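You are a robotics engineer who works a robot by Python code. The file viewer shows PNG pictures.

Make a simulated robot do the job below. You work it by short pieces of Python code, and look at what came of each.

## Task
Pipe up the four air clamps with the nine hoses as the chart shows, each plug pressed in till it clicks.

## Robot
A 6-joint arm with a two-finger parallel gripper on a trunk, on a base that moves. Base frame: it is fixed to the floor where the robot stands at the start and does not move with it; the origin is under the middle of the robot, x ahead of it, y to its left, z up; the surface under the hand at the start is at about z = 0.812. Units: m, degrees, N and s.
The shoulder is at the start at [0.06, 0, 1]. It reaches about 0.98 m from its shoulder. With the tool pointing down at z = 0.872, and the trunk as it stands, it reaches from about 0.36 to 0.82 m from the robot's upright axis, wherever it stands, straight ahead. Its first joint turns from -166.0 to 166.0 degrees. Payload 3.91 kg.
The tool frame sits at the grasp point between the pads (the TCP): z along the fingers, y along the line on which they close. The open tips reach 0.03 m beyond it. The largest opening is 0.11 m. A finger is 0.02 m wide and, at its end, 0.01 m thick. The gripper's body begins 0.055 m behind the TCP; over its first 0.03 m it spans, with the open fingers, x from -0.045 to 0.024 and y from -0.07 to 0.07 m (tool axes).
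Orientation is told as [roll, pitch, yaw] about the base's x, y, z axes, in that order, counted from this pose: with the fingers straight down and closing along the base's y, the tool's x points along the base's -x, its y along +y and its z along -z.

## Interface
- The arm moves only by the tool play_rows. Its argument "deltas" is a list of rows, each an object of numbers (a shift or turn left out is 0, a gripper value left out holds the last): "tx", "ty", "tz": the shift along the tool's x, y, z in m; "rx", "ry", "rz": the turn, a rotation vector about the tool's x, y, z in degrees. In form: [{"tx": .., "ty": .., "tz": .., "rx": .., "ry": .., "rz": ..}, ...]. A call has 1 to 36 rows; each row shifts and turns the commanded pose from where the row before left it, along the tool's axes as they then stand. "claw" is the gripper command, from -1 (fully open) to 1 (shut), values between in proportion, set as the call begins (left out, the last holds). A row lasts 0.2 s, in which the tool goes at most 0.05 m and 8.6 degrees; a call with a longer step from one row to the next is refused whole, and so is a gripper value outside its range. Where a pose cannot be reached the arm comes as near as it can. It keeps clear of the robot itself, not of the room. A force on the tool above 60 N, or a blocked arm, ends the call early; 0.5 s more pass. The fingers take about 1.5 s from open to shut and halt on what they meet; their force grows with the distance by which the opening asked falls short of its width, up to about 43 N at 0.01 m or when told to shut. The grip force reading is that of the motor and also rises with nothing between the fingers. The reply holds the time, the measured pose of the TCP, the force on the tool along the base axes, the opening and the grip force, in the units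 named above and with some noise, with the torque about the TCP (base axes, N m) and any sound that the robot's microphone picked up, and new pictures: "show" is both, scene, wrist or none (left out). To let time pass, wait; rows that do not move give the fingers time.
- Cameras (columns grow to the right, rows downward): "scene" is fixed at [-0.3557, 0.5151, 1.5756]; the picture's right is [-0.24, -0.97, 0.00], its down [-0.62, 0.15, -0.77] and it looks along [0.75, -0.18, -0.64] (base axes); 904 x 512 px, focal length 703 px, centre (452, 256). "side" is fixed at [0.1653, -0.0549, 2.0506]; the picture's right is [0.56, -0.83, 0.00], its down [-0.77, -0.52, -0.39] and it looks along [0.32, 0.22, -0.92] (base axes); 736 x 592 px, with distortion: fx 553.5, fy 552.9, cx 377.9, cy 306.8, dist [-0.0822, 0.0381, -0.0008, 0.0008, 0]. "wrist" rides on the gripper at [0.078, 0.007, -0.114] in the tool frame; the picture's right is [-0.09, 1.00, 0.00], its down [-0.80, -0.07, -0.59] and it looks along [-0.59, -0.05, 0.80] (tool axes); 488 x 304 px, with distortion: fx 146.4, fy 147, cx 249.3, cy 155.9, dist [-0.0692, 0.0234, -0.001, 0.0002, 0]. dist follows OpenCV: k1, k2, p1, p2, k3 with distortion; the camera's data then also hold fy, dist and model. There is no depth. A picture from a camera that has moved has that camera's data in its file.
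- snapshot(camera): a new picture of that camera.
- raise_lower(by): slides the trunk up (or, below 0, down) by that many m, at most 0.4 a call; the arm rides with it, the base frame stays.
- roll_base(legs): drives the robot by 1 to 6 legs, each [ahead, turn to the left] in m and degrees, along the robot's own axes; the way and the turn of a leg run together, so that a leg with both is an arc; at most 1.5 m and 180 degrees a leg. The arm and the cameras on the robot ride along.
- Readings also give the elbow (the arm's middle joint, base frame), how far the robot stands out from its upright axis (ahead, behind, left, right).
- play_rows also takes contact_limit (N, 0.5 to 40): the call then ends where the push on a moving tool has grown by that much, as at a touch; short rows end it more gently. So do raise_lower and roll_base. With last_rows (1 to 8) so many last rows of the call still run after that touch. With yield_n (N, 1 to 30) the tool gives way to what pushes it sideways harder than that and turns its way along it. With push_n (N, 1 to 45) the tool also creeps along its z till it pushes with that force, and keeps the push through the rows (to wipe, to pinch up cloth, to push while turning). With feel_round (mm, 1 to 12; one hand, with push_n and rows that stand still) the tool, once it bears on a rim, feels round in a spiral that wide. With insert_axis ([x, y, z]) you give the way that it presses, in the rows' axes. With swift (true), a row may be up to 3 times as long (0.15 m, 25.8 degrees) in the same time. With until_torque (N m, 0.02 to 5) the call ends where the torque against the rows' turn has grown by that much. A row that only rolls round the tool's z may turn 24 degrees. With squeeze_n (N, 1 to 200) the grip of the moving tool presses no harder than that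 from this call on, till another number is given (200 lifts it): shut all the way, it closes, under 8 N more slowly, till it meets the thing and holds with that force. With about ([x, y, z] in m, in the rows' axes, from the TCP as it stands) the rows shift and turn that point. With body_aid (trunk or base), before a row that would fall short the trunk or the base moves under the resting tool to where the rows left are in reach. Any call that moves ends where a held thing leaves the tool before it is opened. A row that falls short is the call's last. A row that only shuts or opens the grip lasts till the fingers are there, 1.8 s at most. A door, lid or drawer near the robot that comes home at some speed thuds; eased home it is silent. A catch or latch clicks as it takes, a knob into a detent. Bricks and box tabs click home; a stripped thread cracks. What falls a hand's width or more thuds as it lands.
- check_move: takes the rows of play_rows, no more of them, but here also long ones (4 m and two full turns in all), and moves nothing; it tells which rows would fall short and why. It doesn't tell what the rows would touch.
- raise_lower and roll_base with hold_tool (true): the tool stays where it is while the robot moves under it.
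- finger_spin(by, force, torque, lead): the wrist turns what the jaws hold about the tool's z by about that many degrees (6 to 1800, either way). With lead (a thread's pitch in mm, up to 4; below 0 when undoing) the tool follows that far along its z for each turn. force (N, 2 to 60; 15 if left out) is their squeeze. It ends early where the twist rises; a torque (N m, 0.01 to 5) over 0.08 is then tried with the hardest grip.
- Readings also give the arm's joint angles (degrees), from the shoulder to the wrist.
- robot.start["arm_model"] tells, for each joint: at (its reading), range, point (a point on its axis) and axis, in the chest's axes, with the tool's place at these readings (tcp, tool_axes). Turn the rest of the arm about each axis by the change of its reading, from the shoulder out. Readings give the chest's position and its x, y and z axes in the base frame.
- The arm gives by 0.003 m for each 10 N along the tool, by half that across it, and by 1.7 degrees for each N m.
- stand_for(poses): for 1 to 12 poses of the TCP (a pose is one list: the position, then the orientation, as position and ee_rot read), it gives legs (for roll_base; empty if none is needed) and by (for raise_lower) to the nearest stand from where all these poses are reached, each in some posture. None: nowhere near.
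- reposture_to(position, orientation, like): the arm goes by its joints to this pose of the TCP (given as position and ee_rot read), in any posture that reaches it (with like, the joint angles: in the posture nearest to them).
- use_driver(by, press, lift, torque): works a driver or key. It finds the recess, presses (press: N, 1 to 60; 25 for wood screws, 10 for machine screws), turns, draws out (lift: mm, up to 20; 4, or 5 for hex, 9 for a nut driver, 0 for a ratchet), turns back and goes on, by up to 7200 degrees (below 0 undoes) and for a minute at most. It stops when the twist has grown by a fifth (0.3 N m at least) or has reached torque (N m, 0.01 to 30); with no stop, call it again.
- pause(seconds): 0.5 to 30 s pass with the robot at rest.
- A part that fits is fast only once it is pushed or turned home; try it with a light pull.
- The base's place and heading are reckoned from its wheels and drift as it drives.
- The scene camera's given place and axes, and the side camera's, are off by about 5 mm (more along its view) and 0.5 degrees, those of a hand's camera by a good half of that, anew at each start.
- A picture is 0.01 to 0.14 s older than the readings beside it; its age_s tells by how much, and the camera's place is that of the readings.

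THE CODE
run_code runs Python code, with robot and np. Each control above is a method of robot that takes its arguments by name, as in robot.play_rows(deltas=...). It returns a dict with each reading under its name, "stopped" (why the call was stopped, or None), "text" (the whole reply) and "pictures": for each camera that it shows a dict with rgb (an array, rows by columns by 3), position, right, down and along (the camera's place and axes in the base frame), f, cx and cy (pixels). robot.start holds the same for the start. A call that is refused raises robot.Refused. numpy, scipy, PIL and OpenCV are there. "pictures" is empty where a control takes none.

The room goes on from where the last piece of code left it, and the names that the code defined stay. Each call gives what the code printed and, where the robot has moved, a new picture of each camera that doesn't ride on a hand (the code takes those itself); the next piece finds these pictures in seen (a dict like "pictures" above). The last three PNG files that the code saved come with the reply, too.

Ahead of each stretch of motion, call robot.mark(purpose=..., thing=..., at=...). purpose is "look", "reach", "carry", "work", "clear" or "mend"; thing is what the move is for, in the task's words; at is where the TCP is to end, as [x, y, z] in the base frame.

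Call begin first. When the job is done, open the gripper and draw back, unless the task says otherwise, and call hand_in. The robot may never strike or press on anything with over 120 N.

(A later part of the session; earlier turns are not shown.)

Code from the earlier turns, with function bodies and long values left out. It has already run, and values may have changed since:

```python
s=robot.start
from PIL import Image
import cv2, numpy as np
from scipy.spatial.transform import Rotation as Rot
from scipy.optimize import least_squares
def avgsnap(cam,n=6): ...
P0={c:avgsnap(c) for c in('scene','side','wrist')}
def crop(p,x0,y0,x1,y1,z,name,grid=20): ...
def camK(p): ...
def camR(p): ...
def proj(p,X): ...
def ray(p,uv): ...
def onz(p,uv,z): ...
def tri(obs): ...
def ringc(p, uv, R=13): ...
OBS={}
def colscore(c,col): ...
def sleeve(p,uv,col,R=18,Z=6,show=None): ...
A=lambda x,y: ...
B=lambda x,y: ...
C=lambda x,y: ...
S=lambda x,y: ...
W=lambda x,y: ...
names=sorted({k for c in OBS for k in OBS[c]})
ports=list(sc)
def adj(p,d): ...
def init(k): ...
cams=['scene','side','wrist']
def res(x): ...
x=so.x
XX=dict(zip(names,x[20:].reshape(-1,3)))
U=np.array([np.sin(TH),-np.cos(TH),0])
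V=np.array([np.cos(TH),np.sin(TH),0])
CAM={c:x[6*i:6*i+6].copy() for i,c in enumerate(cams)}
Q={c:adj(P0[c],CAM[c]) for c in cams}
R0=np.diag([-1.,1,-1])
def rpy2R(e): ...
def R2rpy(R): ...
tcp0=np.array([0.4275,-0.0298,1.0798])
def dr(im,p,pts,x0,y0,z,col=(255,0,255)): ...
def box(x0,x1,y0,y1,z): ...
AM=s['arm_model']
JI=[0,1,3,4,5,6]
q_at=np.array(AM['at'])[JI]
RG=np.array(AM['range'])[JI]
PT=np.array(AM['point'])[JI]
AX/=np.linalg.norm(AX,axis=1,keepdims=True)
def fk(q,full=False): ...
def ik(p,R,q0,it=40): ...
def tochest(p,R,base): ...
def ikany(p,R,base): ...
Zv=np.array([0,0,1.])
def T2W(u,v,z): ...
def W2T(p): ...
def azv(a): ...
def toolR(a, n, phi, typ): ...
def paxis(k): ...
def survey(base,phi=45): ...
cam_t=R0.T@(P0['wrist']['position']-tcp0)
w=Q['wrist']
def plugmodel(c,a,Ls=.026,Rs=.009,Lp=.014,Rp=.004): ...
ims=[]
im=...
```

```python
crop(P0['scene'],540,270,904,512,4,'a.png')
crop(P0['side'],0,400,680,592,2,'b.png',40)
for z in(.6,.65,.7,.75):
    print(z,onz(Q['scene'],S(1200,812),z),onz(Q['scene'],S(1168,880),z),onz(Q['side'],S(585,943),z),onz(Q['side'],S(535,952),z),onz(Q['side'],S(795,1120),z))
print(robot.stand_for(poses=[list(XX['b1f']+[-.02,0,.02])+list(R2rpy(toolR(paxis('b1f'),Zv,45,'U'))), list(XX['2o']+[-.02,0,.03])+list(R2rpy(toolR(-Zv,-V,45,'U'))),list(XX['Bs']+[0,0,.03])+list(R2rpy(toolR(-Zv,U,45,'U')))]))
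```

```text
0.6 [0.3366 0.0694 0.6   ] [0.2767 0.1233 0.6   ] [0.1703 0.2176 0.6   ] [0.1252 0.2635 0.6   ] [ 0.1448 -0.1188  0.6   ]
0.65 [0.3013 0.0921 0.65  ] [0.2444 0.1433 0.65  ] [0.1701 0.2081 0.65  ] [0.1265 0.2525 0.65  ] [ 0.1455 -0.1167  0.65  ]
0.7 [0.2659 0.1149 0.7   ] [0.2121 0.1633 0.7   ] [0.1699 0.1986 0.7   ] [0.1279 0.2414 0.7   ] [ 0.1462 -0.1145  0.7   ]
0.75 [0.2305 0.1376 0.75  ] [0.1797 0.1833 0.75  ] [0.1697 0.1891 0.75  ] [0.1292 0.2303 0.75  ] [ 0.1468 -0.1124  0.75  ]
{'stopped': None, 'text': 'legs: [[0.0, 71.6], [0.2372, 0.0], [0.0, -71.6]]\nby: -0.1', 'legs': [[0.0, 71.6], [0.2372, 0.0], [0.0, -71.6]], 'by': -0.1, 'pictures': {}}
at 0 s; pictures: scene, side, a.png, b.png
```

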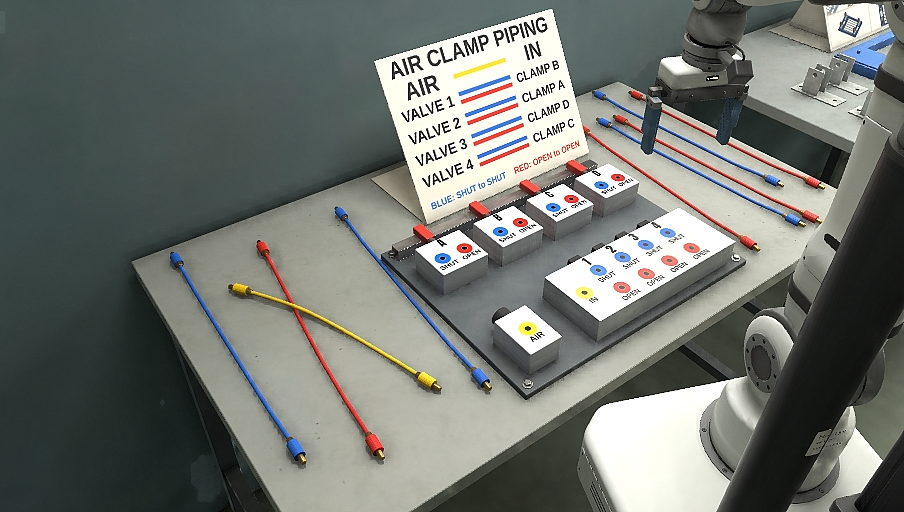

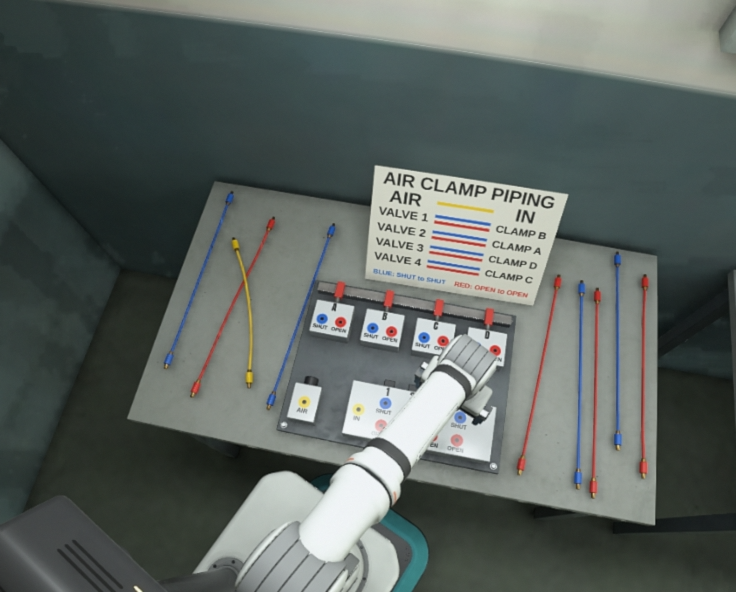

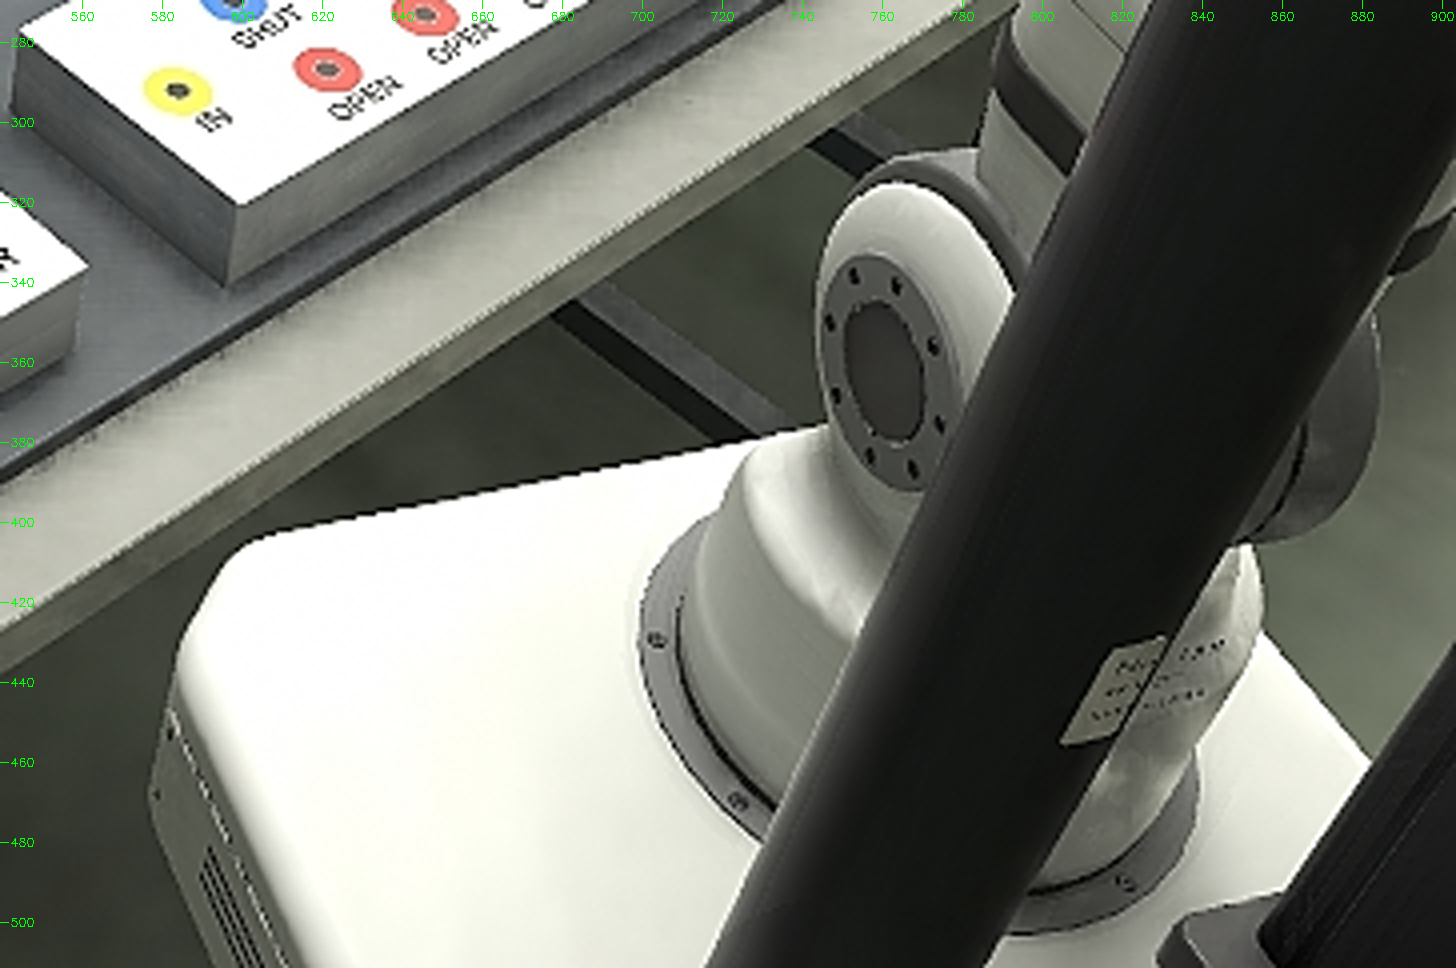

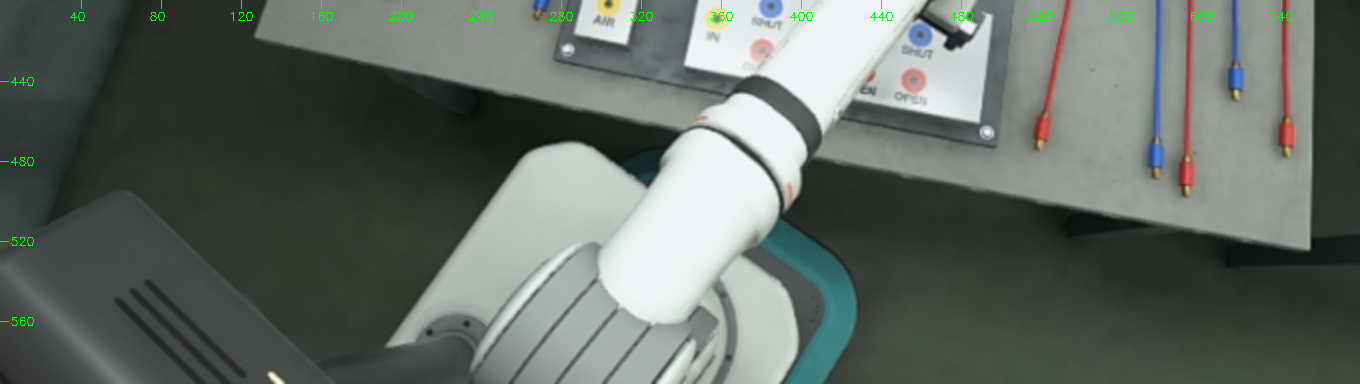

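```python
from scipy.spatial.transform import Slerp
from scipy.interpolate import CubicSpline, PchipInterpolator
Ct=camR(P0['wrist'])@R0; cam_t=np.array([.078,.007,-.114])
LOG=[]; last=s
def poseof(p):
    R=camR(p).T@Ct; return p['position']-R@cam_t,R
def cur():
    return poseof(robot.snapshot(camera='wrist')['pictures']['wrist'])
def rows_from(poses,p,R):
    rows=[]
    for p1,R1 in poses:
        t=R.T@(p1-p); r=Rot.from_matrix(R.T@R1).as_rotvec(degrees=True)
        rows.append(dict(zip(['tx','ty','tz','rx','ry','rz'],[float(round(a,6)) for a in np.r_[t,r]]))); p,R=p1,R1
    return rows
def curve(way,off=np.zeros(3),blend=.25,N=400):
    # way: list of (point,R) for the tool point 'off'; corners are rounded. gives dense TCP poses
    P=np.array([w[0] for w in way]); Rs=Rot.from_matrix([w[1] for w in way])
    L=np.array([max(np.linalg.norm(P[i+1]-P[i])/.05,(Rs[i].inv()*Rs[i+1]).magnitude()/np.radians(8.6),1e-3) for i in range(len(P)-1)])
    t=np.r_[0,np.cumsum(L)]; tt=np.linspace(0,t[-1],N)
    Pd=np.stack([np.interp(tt,t,P[:,i]) for i in range(3)],1); Qd=Slerp(t,Rs)(np.clip(tt,0,t[-1])).as_quat()
    for i in range(1,N):
        if Qd[i]@Qd[i-1]<0: Qd[i]*=-1
    if len(way)>2 and blend>0:
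        from scipy.ndimage import gaussian_filter1d
        sg=min(blend*4,.45*min(L[0],L[-1]))/t[-1]*N; k=min(int(4*sg)+1,N-1)
        def sm(A):
            E=np.r_[2*A[0]-A[k:0:-1],A,2*A[-1]-A[-2:-k-2:-1]]; return gaussian_filter1d(E,sg,axis=0)[k:k+N]
        Pd,Qd=sm(Pd),sm(Qd)
    Rd=Rot.from_quat(Qd).as_matrix()
    return Pd-Rd@off,Rd
def timed(Pd,Rd,vmax=.042,wmax=8.,ramp=3):
    dl=np.linalg.norm(np.diff(Pd,axis=0),axis=1)/vmax; r=Rot.from_matrix(Rd); da=np.degrees((r[:-1].inv()*r[1:]).magnitude())/wmax
    c=np.r_[0,np.cumsum(np.maximum(dl,da)+1e-9)]; n=1
    while True:
        v=np.array([min(1,(i+.7)/ramp,(n-i-.3)/ramp) for i in range(n)])
        if v.sum()>=c[-1]: break
        n+=1
    sc_=np.clip(np.cumsum(v)/v.sum()*c[-1],0,c[-1]); S_=Slerp(c,r)
    return [(np.array([np.interp(a,c,Pd[:,i]) for i in range(3)]),S_(a).as_matrix()) for a in sc_]
def qnow(): return np.array(last['joint angles'])[JI]
def basenow():
    c=last['chest position']; a=last['chest axes'][0]; return (c[0],c[1],np.degrees(np.arctan2(a[1],a[0])),c[2])
def simq(poses,q=None,base=None,pr=True):
    q=qnow() if q is None else q; base=base or basenow(); out=[];es=[]
    for p,R in poses:
        q,e=ik(*tochest(p,R,base),q); out.append(q.copy()); es.append(e)
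    out=np.array(out)
    if pr: print('n',len(poses),'q end',np.round(out[-1]),'min',np.round(out.min(0)),'max',np.round(out.max(0)),'step',np.round(np.abs(np.diff(out,axis=0)).max(0)) if len(out)>1 else '','margin',round(min((out-RG[:,0]).min(),(RG[:,1]-out).min())),'err',round(max(es),4))
    return out
def rep(r):
    global last
    last=r; p,R=cur(); LOG.append((r,p,R))
    print('stop:',r['stopped'],'| t',r['clock'],'| tcp(T)',W2T(p),'rpy',np.round(R2rpy(R),1),'| F',r['contact_force'],'| w',r['grip_width'],r['grasp_force'],'| q',np.array(r['joint angles'])[JI],'zc',r['chest position'][2])
    extra=[l for l in r['text'].split('\n') if not l.startswith(('clock','position','ee_rot','contact_force','torque','grip_width','grasp_force','joint angles','elbow','trunk travel','robot x','stands out','chest'))]
    if extra: print('  ',extra)
    return r
def play(poses,**kw):
    p,R=cur(); return rep(robot.play_rows(deltas=rows_from(poses,p,R),**kw))
def plan(way,off=np.zeros(3),**kw):
    p,R=cur(); b=kw.pop('blend',.25)
    return timed(*curve([(p+R@off,R)]+list(way),off,b),**kw)
def claw(w): return float(1-2*w/.11)
TIP=np.array([0,0,.03])
ay=onz(Q['side'],A(645,1085),.8165)-onz(Q['side'],A(648,990),.8165); ay/=np.linalg.norm(ay)
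ay2=onz(Q['scene'],(260+1080/6-.5,350+232/6-.5),.8165)-onz(Q['scene'],(260+945/6-.5,350+147/6-.5),.8165); ay2/=np.linalg.norm(ay2)
print(W2T(ay),W2T(ay2))
ay=(ay+ay2)/2; ay/=np.linalg.norm(ay)
Rg=toolR(ay,Zv,45,'U'); pre=XX['y0n']+.045*Zv-.015*ay
ps=plan([(T2W(-.10,.43,1.0),Slerp([0,1],Rot.from_matrix([R0,Rg]))(.7).as_matrix()),(pre,Rg)],TIP,blend=.5)
qq=simq(ps); print(robot.check_move(deltas=rows_from(ps,*cur()))['text'])
for az in(-30,-15,0,15,30):
    Ri=toolR(-Zv,azv(az),45,'U')
    print(az,end=' ');simq(timed(*curve([(XX['y0n'],Rg),(XX['y0n']+.1*Zv,Rg),(XX['IN']+.09*Zv,Ri),(XX['IN']+.013*Zv,Ri)],TIP)),qq[-1])
```

```text
[ 0.2466 -0.9691  0.    ] [ 0.2634 -0.9647  0.    ]
n 15 q end [-54.  47.  85.  11.  92.  12.] min [-54.  -3.  85.  -2.  66.  -4.] max [  3.  47. 117.  11.  92.  13.] step [7. 5. 4. 2. 3. 3.] margin 23 err 0.0
every row is in reach
-30 n 18 q end [   8.   13.  149.   72.   48. -155.] min [ -54.   -5.   89.    7.   40. -155.] max [  8.  48. 149.  72.  92.  12.] step [ 9.  7.  7. 11.  8. 21.] margin -2 err 0.0
-15 n 19 q end [   7.   16.  142.   58.   54. -154.] min [ -54.   -0.   89.    8.   47. -154.] max [  7.  48. 142.  58.  92.  12.] step [ 8.  7.  6.  8.  7. 17.] margin 5 err 0.0
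0 n 20 q end [   4.   20.  135.   47.   59. -154.] min [ -54.    4.   89.    8.   54. -154.] max [  4.  48. 135.  47.  92.  12.] step [ 6.  6.  6.  5.  6. 15.] margin 12 err 0.0
15 n 21 q end [   0.   23.  129.   38.   65. -156.] min [ -54.    8.   89.    9.   59. -156.] max [  0.  48. 129.  38.  92.  12.] step [ 5.  5.  5.  4.  5. 13.] margin 16 err 0.0
30 n 22 q end [  -4.   26.  124.   29.   70. -159.] min [ -54.   11.   89.    9.   65. -159.] max [ -4.  48. 124.  29.  92.  12.] step [ 4.  5.  4.  3.  4. 12.] margin 13 err 0.0
at 0 s; pictures: scene, side
```

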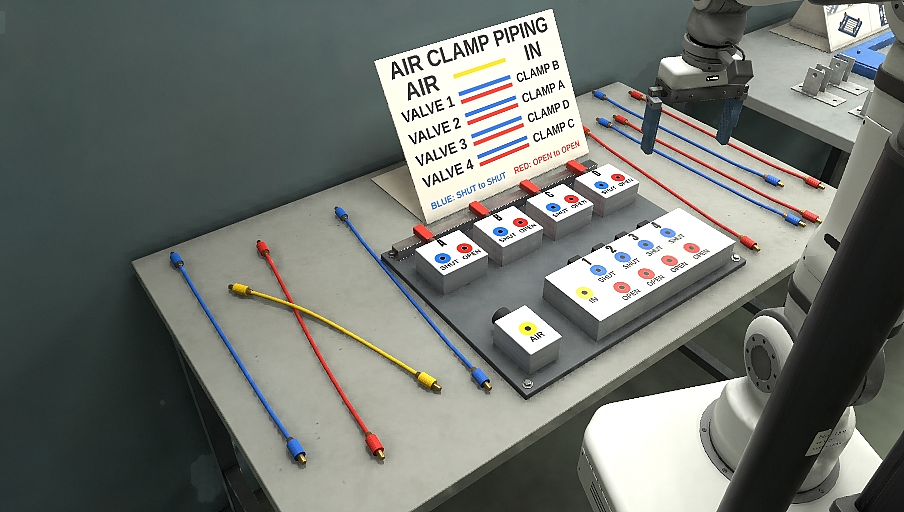

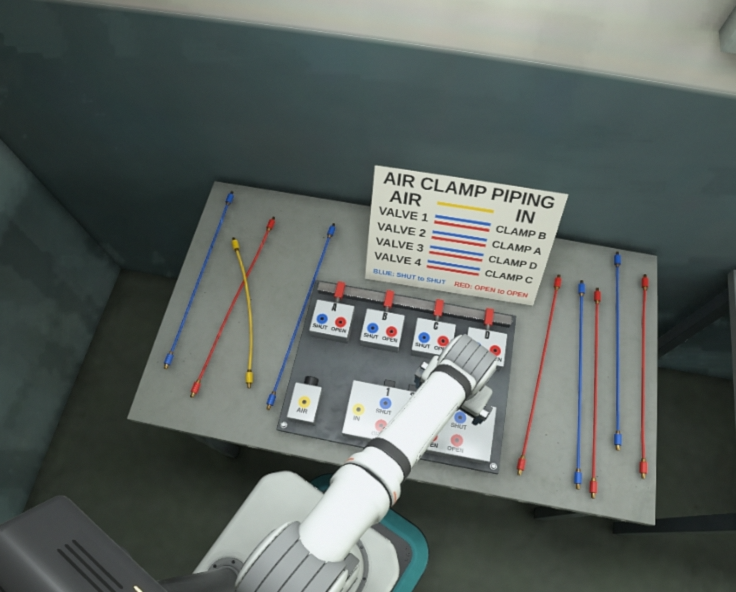

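```python
robot.mark(purpose='reach',thing='yellow hose, first plug',at=[float(a) for a in XX['y0n']-Rg@TIP])
r=play(ps,claw=claw(.04))
print(r['text']); print(ps[-1][0],cur()[0])
W1=avgsnap('wrist',4); S1=avgsnap('scene',4); D1=avgsnap('side',4)
crop(W1,0,0,488,304,3,'a.png')
```

```text
stop: None | t 3.5 | tcp(T) [-0.2586  0.4474  0.8821] rpy [-0.4 45.  37.6] | F [0.9, 0.6, -0.1] | w 0.0406 0.1 | q [-53.8  47.2  84.2  11.2  92.5  12.1] zc 1.0004
   ["joints allow a turn about the tool's z of: [160.0, -180.0]"]
clock: 3.5
position: [0.313, 0.4126, 0.8834]
ee_rot: [-0.3, 45.1, 37.6]
contact_force: [0.9, 0.6, -0.1]
torque: [-0.01, -0.01, -0.01]
grip_width: 0.0406
grasp_force: 0.1
joint angles: [-53.8, 47.2, 0.0, 84.2, 11.2, 92.5, 12.1]
elbow: [0.249, 0.2587, 1.2438]
joints allow a turn about the tool's z of: [160.0, -180.0]
trunk travel left (down, up): [-0.425, 0.185]
robot x, y, heading: [-0.0024, -0.0011, 0.0]
stands out: [0.493, 0.26, 0.568, 0.263]
chest position: [-0.0008, 0.0003, 1.0004]
chest axes: [[1.0, 0.0, -0.0001], [0.0, 1.0, 0.0], [0.0001, 0.0, 1.0]]
[0.3109 0.4102 0.8826] [0.3118 0.412  0.8821]
at 3 s; pictures: scene, side, a.png
```

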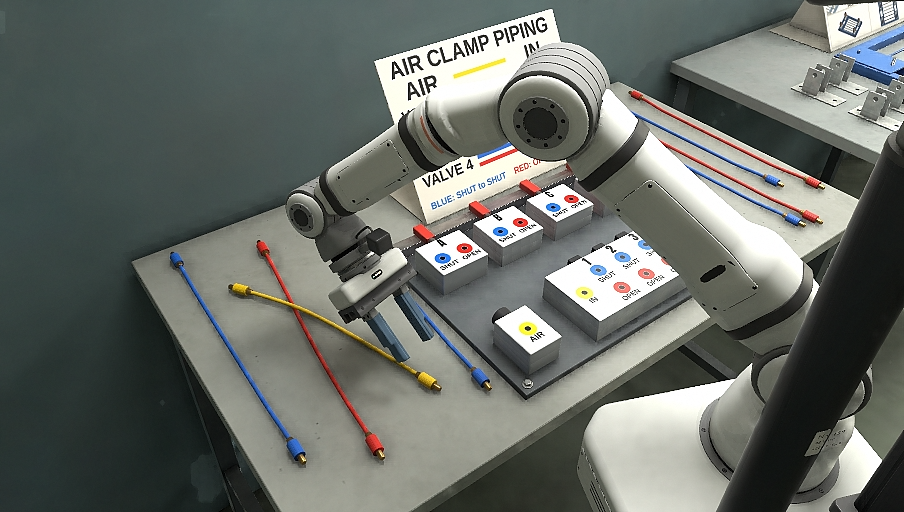

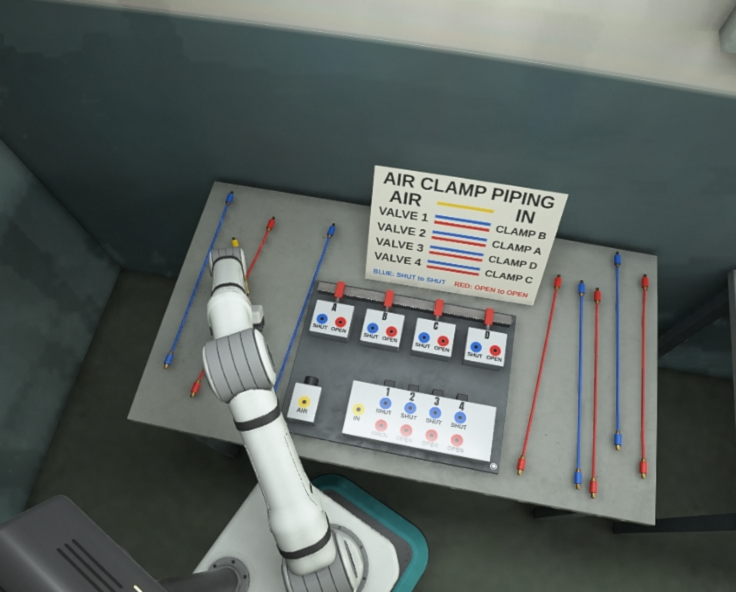

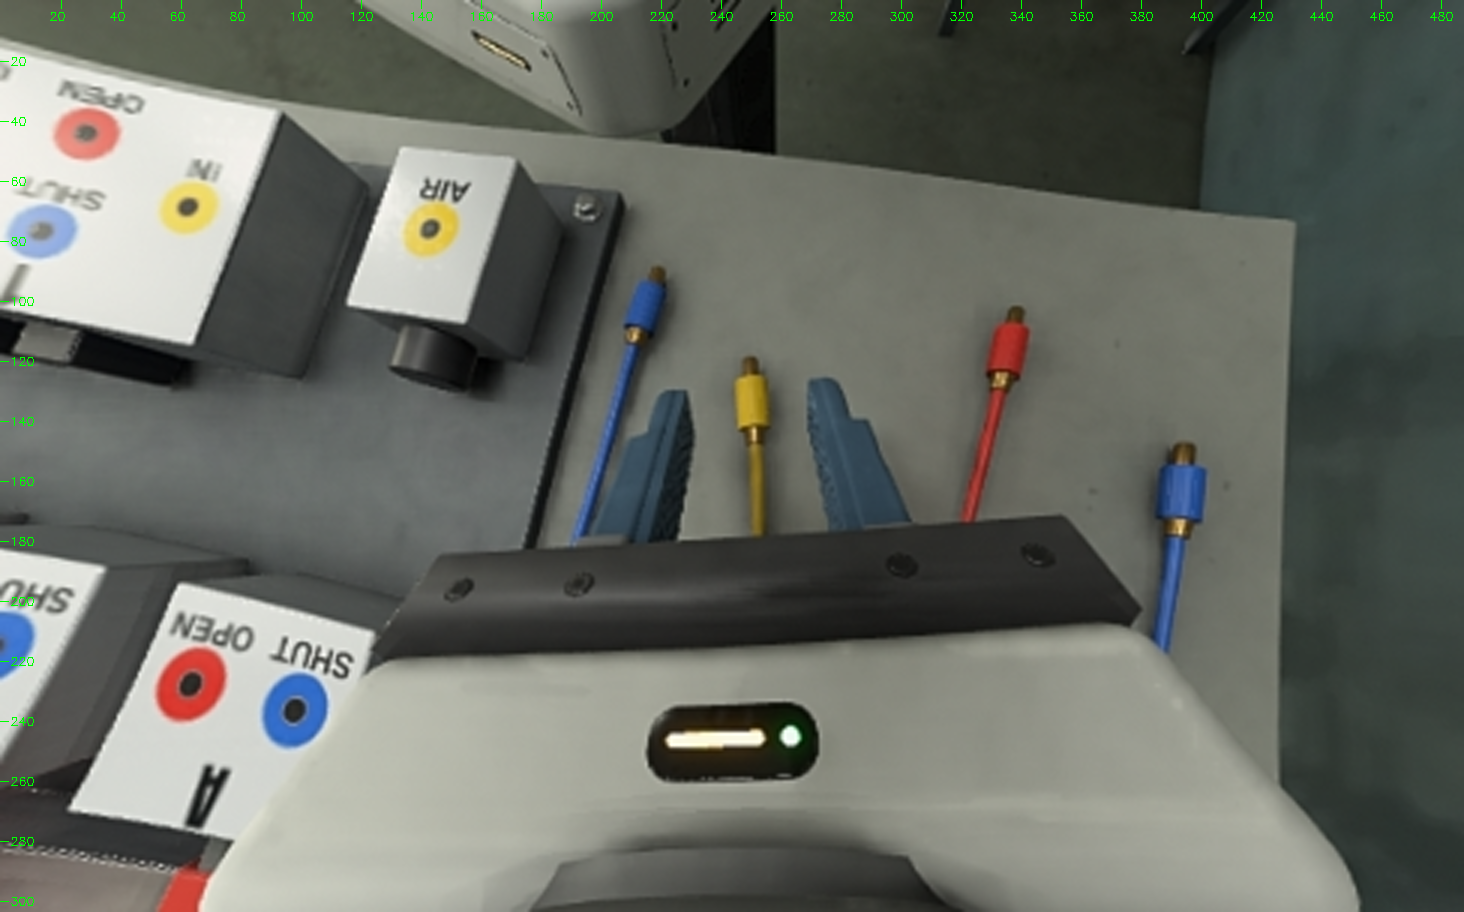

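```python
VIEWS=[]  # dict(cam,p,obs)
for c in cams: VIEWS.append(dict(cam=c,p=P0[c],obs=dict(OBS[c])))
W3=lambda x,y:np.array((x/3-.5,y/3-.5))
o={}
for k,v in {'1o':(86,133),'1s':(41,231),'IN':(188,207),'AIR':(430,228),'Ao':(190,684),'As':(294,710)}.items():
    e,ax=ringc(W1,W3(*v),17); o[k]=e; print(k,np.round(e-W3(*v),2),ax)
for k,v in {'b2n':(645,305),'y0n':(752,401),'r1n':(1008,347),'b1n':(1181,492)}.items():
    o[k]=sleeve(W1,W3(*v),k[0],R=20); print(k,np.round(o[k]-W3(*v),2))
o['Tnl']=W3(1296,222)
VIEWS.append(dict(cam='wrist',p=W1,obs=o))
for k in ports:
    VIEWS[2]['obs'][k]=ringc(D1,proj(Q['side'],XX[k])[0],9)[0] if False else None
VIEWS[2]['obs']=dict(OBS['wrist'])
for k in ports: VIEWS[1]['obs'][k]=ringc(D1,proj(Q['side'],XX[k])[0],9)[0]
def adjw(p,d,dv=np.zeros(6)):
    # mount correction d in the tool frame, dv: small error of this view's pose (base frame)
    _,R=poseof(p); return adj(p,np.r_[R@d[:3]+dv[:3],R@d[3:]+dv[3:]])
def BA(pr=True):
    global XX,CAM,Q,ZP,ZT
    wv=[v for v in VIEWS if v['cam']=='wrist']; nw=len(wv); n0=20+6*nw
    def res(x):
        r=[];X=x[n0:].reshape(-1,3); zp,zt=x[18:20]; j=0
        for i,c in enumerate(cams):
            d=x[6*i:6*i+6]; f=.6 if c=='wrist' else 1
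            r+=list(d[:3]/(.004*f))+list(d[3:]/np.radians(.4*f))
        for v in VIEWS:
            i=cams.index(v['cam']); d=x[6*i:6*i+6]
            if v['cam']=='wrist':
                dv=x[20+6*j:26+6*j]; j+=1; q=adjw(v['p'],d,dv); r+=list(dv[:3]/.0005)+list(dv[3:]/np.radians(.06))
            else: q=adj(v['p'],d)
            ks=list(v['obs']); e=proj(q,X[[names.index(k) for k in ks]])-np.array([v['obs'][k] for k in ks]); v['e']=e
            sg=np.array([.2 if k in ports else .6 for k in ks]); r+=list((e/sg[:,None]).ravel())
        for k,p in zip(names,X):
            if k in ports: r.append((p[2]-zp)/.0002)
            elif k[0]=='T': r.append((p[2]-zt)/.0003)
            elif k[0] in 'bry': r.append((p[2]-zt-.0075)/.0005)
        return np.array(r)
    x0=np.r_[np.concatenate([CAM[c] for c in cams]),.863,.808,np.zeros(6*nw),np.array([XX[k] for k in names]).ravel()]
    so=least_squares(res,x0,loss='soft_l1',x_scale=.001); x=so.x; res(x)
    CAM={c:x[6*i:6*i+6].copy() for i,c in enumerate(cams)}; Q={c:adj(P0[c],CAM[c]) for c in cams[:2]}
    XX=dict(zip(names,x[n0:].reshape(-1,3))); ZP,ZT=x[18:20]
    cov=np.linalg.inv(so.jac.T@so.jac)
    if pr:
        print(so.cost,len(so.fun)); print(x[:18].reshape(3,6)*[1e3,1e3,1e3,57.3,57.3,57.3],'zp,zt',x[18:20],np.sqrt(np.diag(cov)[18:20]))
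        print(x[20:n0].reshape(-1,6)*[1e3,1e3,1e3,57.3,57.3,57.3]); print([round(float(np.sqrt((v['e']**2).mean())),2) for v in VIEWS])
BA()
for k in ['y0n','IN','AIR','1s','4s','As','Ao','Do','b2n']: print(k,W2T(XX[k]))
w=adjw(W1,CAM['wrist'])
print('plug from this view',W2T(onz(w,o['y0n'],ZT+.0075)))
d=onz(w,W3(751,362),ZT+.0075)-onz(w,W3(755,437),ZT+.0075); print(W2T(d/np.linalg.norm(d)))
```

```text
1o [0.4  0.27] [16.964  21.5685]
1s [0.62 0.29] [16.9543 22.7236]
IN [0.41 0.25] [16.3894 19.8441]
AIR [0.48 0.48] [15.7582 19.8539]
Ao [0.44 0.23] [20.3746 26.3956]
As [0.37 0.13] [20.4961 25.0801]
b2n [0.54 0.01]
y0n [ 0.14 -0.16]
r1n [ 0.33 -0.01]
b1n [ 0.22 -0.3 ]
34.90574306281756 304
[[-4.8109  3.1828  0.3946 -0.7255 -0.1469  0.1468]
 [-2.554  -1.3545 -1.9205  0.3736 -0.087   0.0751]
 [-1.0796  1.738   4.5691 -0.0199  0.0199  0.0443]] zp,zt [0.8574 0.8027] [0.0022 0.0024]
[[ 0.2     0.0597 -0.0514 -0.0307 -0.0294  0.0173]
 [-0.1063 -0.0792  0.0728 -0.012   0.0284 -0.0413]]
[0.28, 0.23, 0.24, 0.72]
y0n [-0.2507  0.4096  0.8103]
IN [0.0173 0.3766 0.8574]
AIR [-0.1025  0.3696  0.8574]
1s [0.0724 0.4015 0.8573]
4s [0.2373 0.4015 0.8574]
As [-0.1093  0.5682  0.8574]
Ao [-0.0653  0.5683  0.8574]
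Do [0.294  0.5678 0.8574]
b2n [-0.1871  0.3701  0.8104]
plug from this view [-0.25    0.4078  0.8102]
[ 0.2454 -0.9694  0.    ]
at 3 s; pictures: none, as the robot has not moved
```

```python
c=onz(w,o['y0n'],ZT+.0075); a=d/np.linalg.norm(d)
Rg=toolR(a,Zv,45,'U')
g=c+a*.001
ps=plan([(g+.012*Zv,Rg),(g-.004*Zv,Rg)],TIP,vmax=.006,ramp=1)
robot.mark(purpose='reach',thing='yellow hose, first plug',at=[float(a) for a in g-Rg@TIP])
r=play(ps,contact_limit=2.5)
p,R=cur(); print('tip',W2T(p+R@TIP),r['position'],p)
W2=avgsnap('wrist',4); S2=avgsnap('scene',4)
crop(W2,190,90,310,190,8,'a.png',10); crop(S2,370,320,470,410,9,'b.png',10)
```

```text
stop: None | t 6.4 | tcp(T) [-0.2536  0.4255  0.8288] rpy [ 0.1 45.1 37. ] | F [0.3, -0.1, 0.1] | w 0.0406 0.1 | q [-54.2  49.9  89.3  12.3  84.7  11.1] zc 1.0004
   ["joints allow a turn about the tool's z of: [160.0, -180.0]"]
tip [-0.2484  0.4048  0.8076] [0.2954, 0.4008, 0.8282] [0.2936 0.3989 0.8288]
at 6 s; pictures: scene, side, a.png, b.png
```

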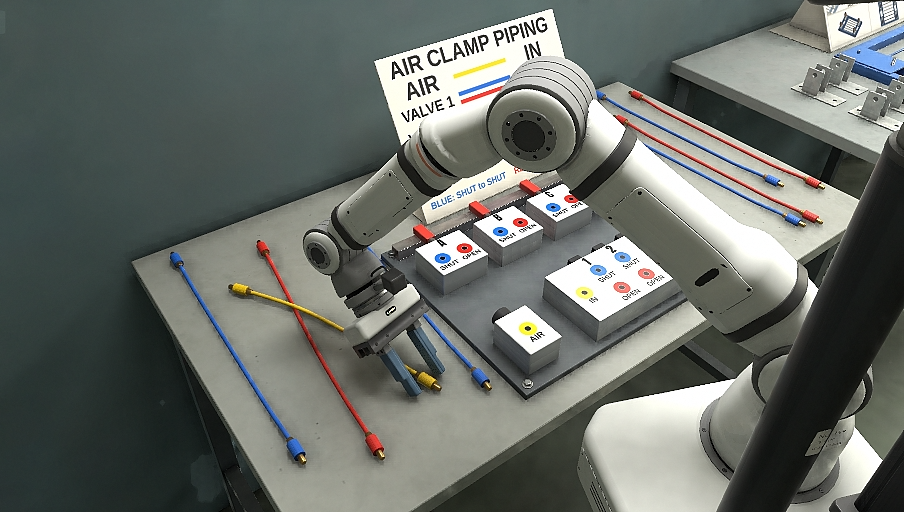

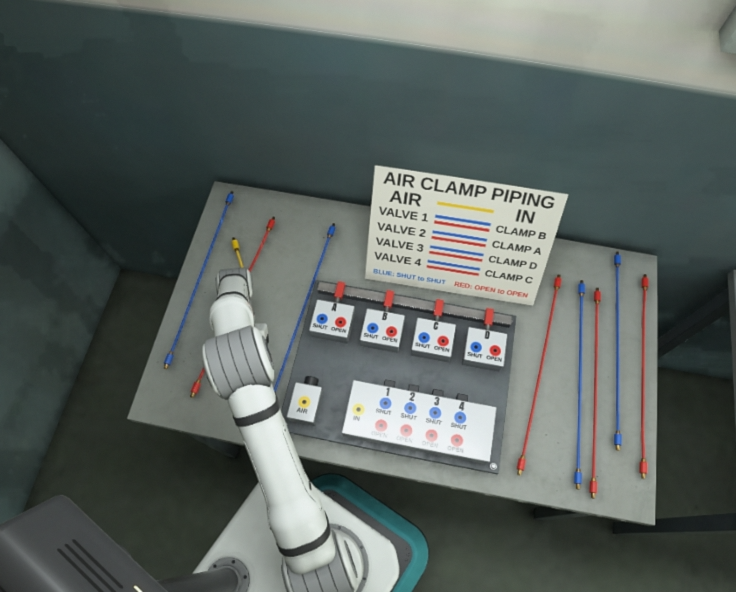

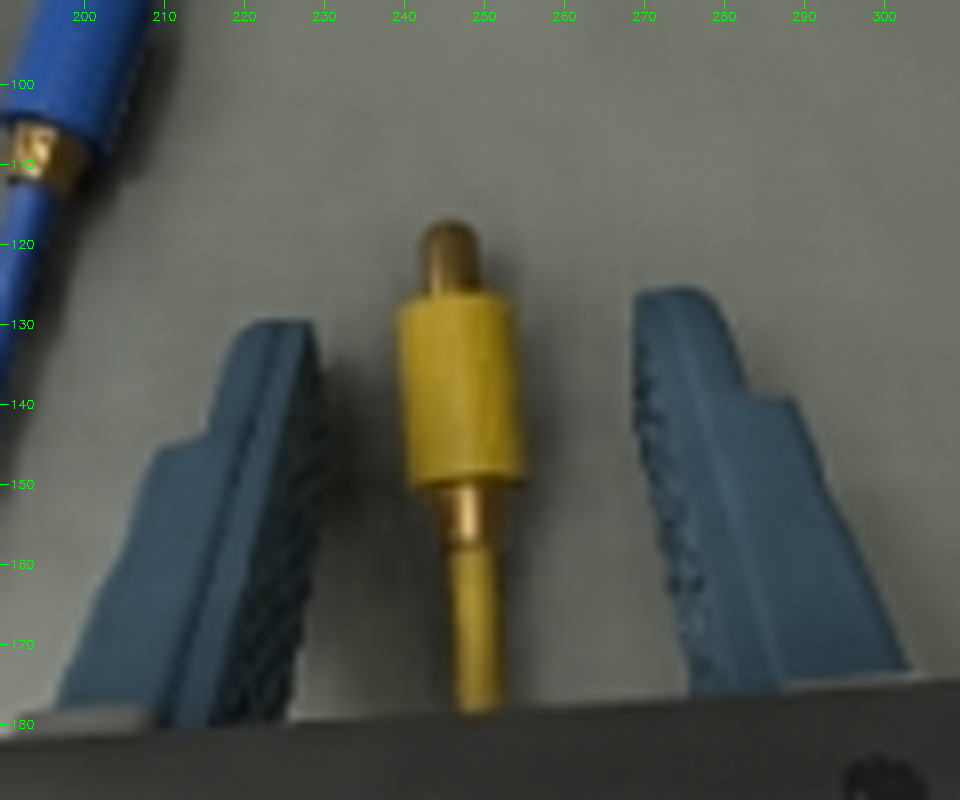

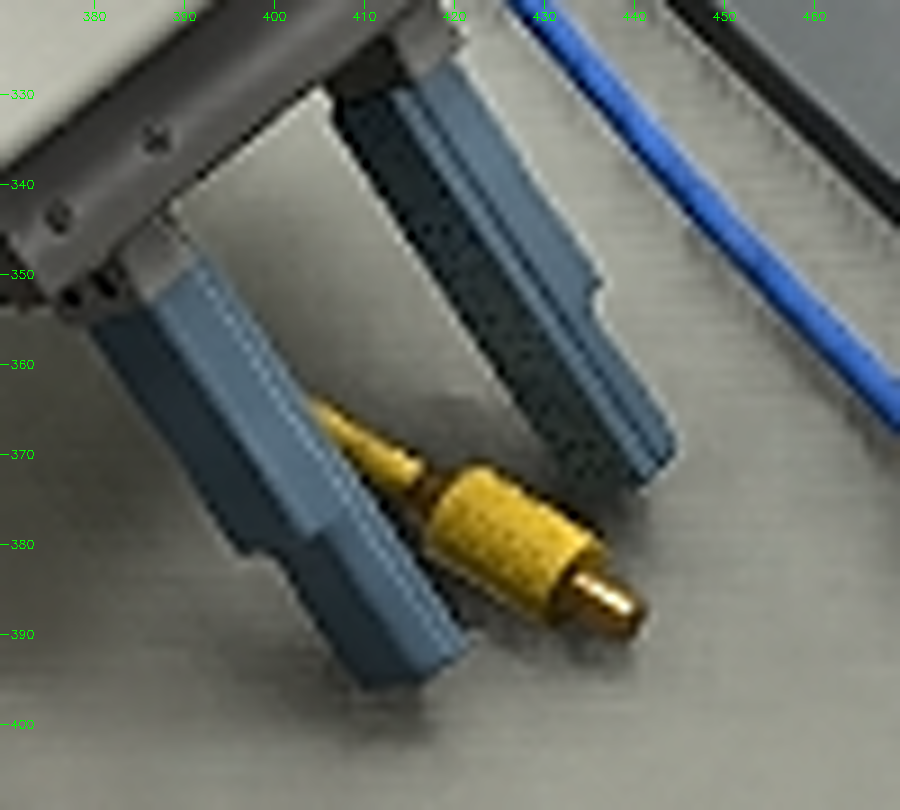

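```python
for r_,p_,R_ in LOG:
    pp,RR=fk(np.array(r_['joint angles'])[JI]); print(pp+r_['chest position']-p_, np.array(r_['position'])-p_)
p,R=cur(); t=p+R@TIP
dd=-.0012*a-.0007*R[:,1]
ps=[(p+dd*f-Zv*h,R) for f,h in[(.6,.001),(1,.002),(1,.003),(1,.004),(1,.005)]]
r=play(ps,contact_limit=2.5)
p,R=cur(); print('tip',W2T(p+R@TIP),r['position'],p)
W3_=avgsnap('wrist',4); S2=avgsnap('scene',4)
crop(W3_,190,90,310,190,8,'a.png',10); crop(S2,370,320,470,410,9,'b.png',10)
```

```text
[0.     0.0007 0.0013] [0.0012 0.0006 0.0013]
[0.0006 0.0016 0.0004] [ 0.0018  0.0019 -0.0006]
stop: stopped in row 3: the force on the tool changed by as much as was asked; the commanded pose now lies on the row's line, as far along as the tool got | t 7.5 | tcp(T) [-0.2541  0.4263  0.8285] rpy [ 0.1 45.1 37.1] | F [-0.5, -1.0, 0.5] | w 0.0406 0.1 | q [-54.1  50.   89.1  12.2  84.8  11.1] zc 1.0003
   ["joints allow a turn about the tool's z of: [160.0, -180.0]", "stopped in row 3: the force on the tool changed by as much as was asked; the commanded pose now lies on the row's line, as far along as the tool got"]
tip [-0.2489  0.4057  0.8073] [0.2958, 0.4003, 0.8275] [0.2942 0.3997 0.8285]
at 8 s; pictures: scene, side, a.png, b.png
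```

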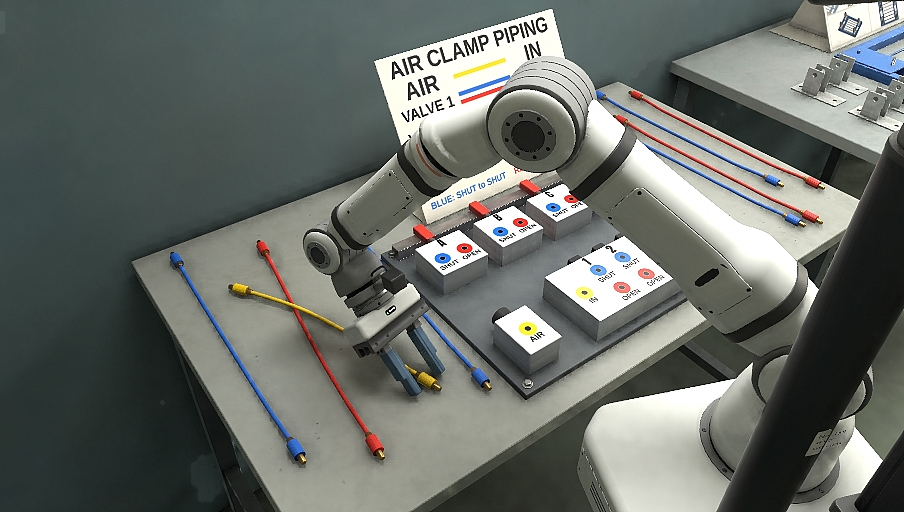

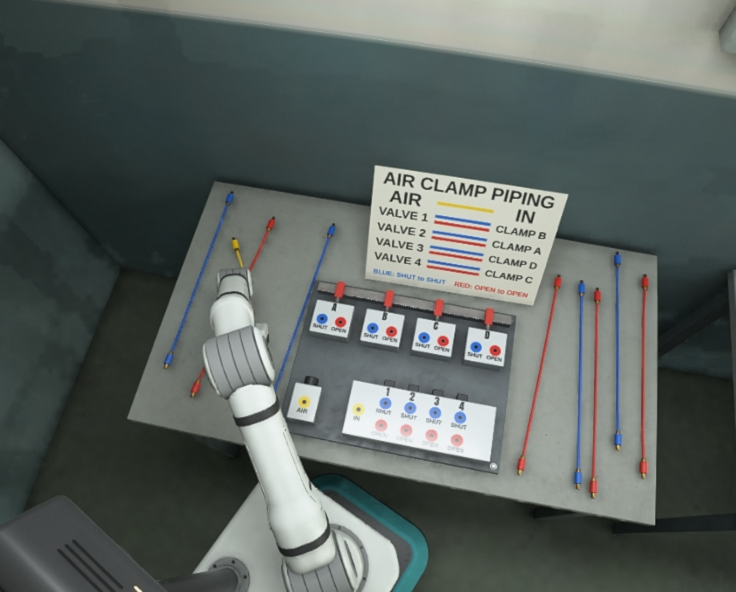

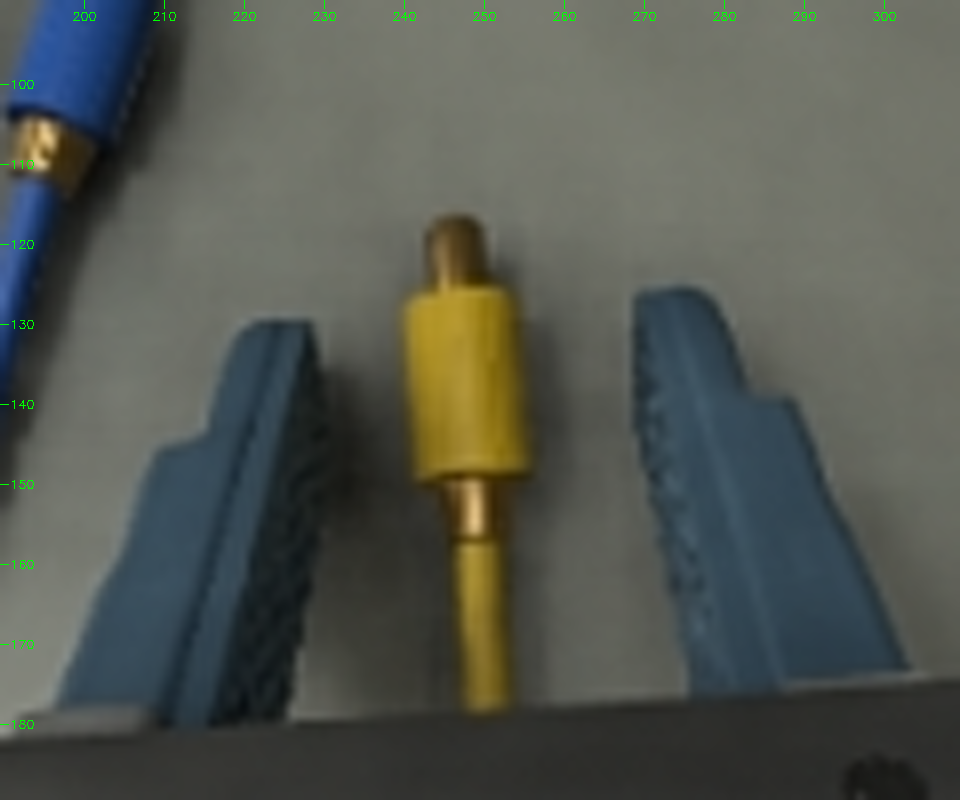

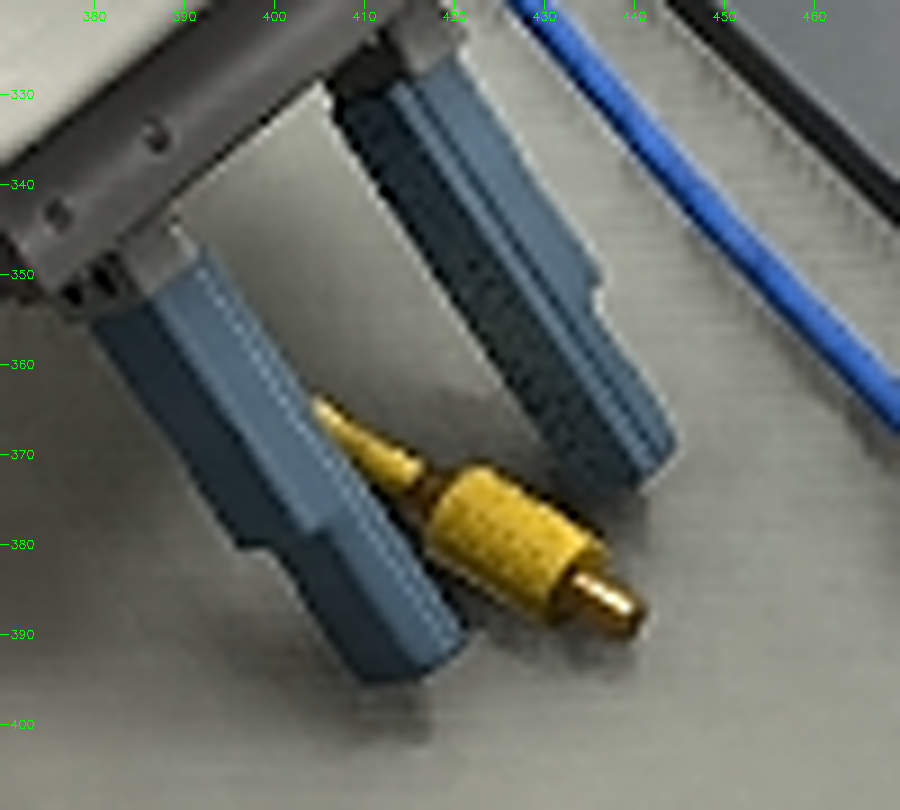

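```python
r=rep(robot.play_rows(deltas=[{}],claw=1))
W4=avgsnap('wrist',4); S2=avgsnap('scene',4)
crop(W4,190,90,310,190,8,'a.png',10); crop(S2,370,320,470,410,9,'b.png',10)
```

```text
stop: None | t 8.2 | tcp(T) [-0.2541  0.4266  0.8285] rpy [ 0.1 45.1 37.1] | F [-0.3, -0.5, 1.5] | w 0.0142 42.6 | q [-54.1  50.   89.1  12.2  84.8  11.1] zc 1.0003
   ['mean force: [0.05, -0.39, 0.61]', "joints allow a turn about the tool's z of: [160.0, -180.0]"]
at 8 s; pictures: scene, side, a.png, b.png
```

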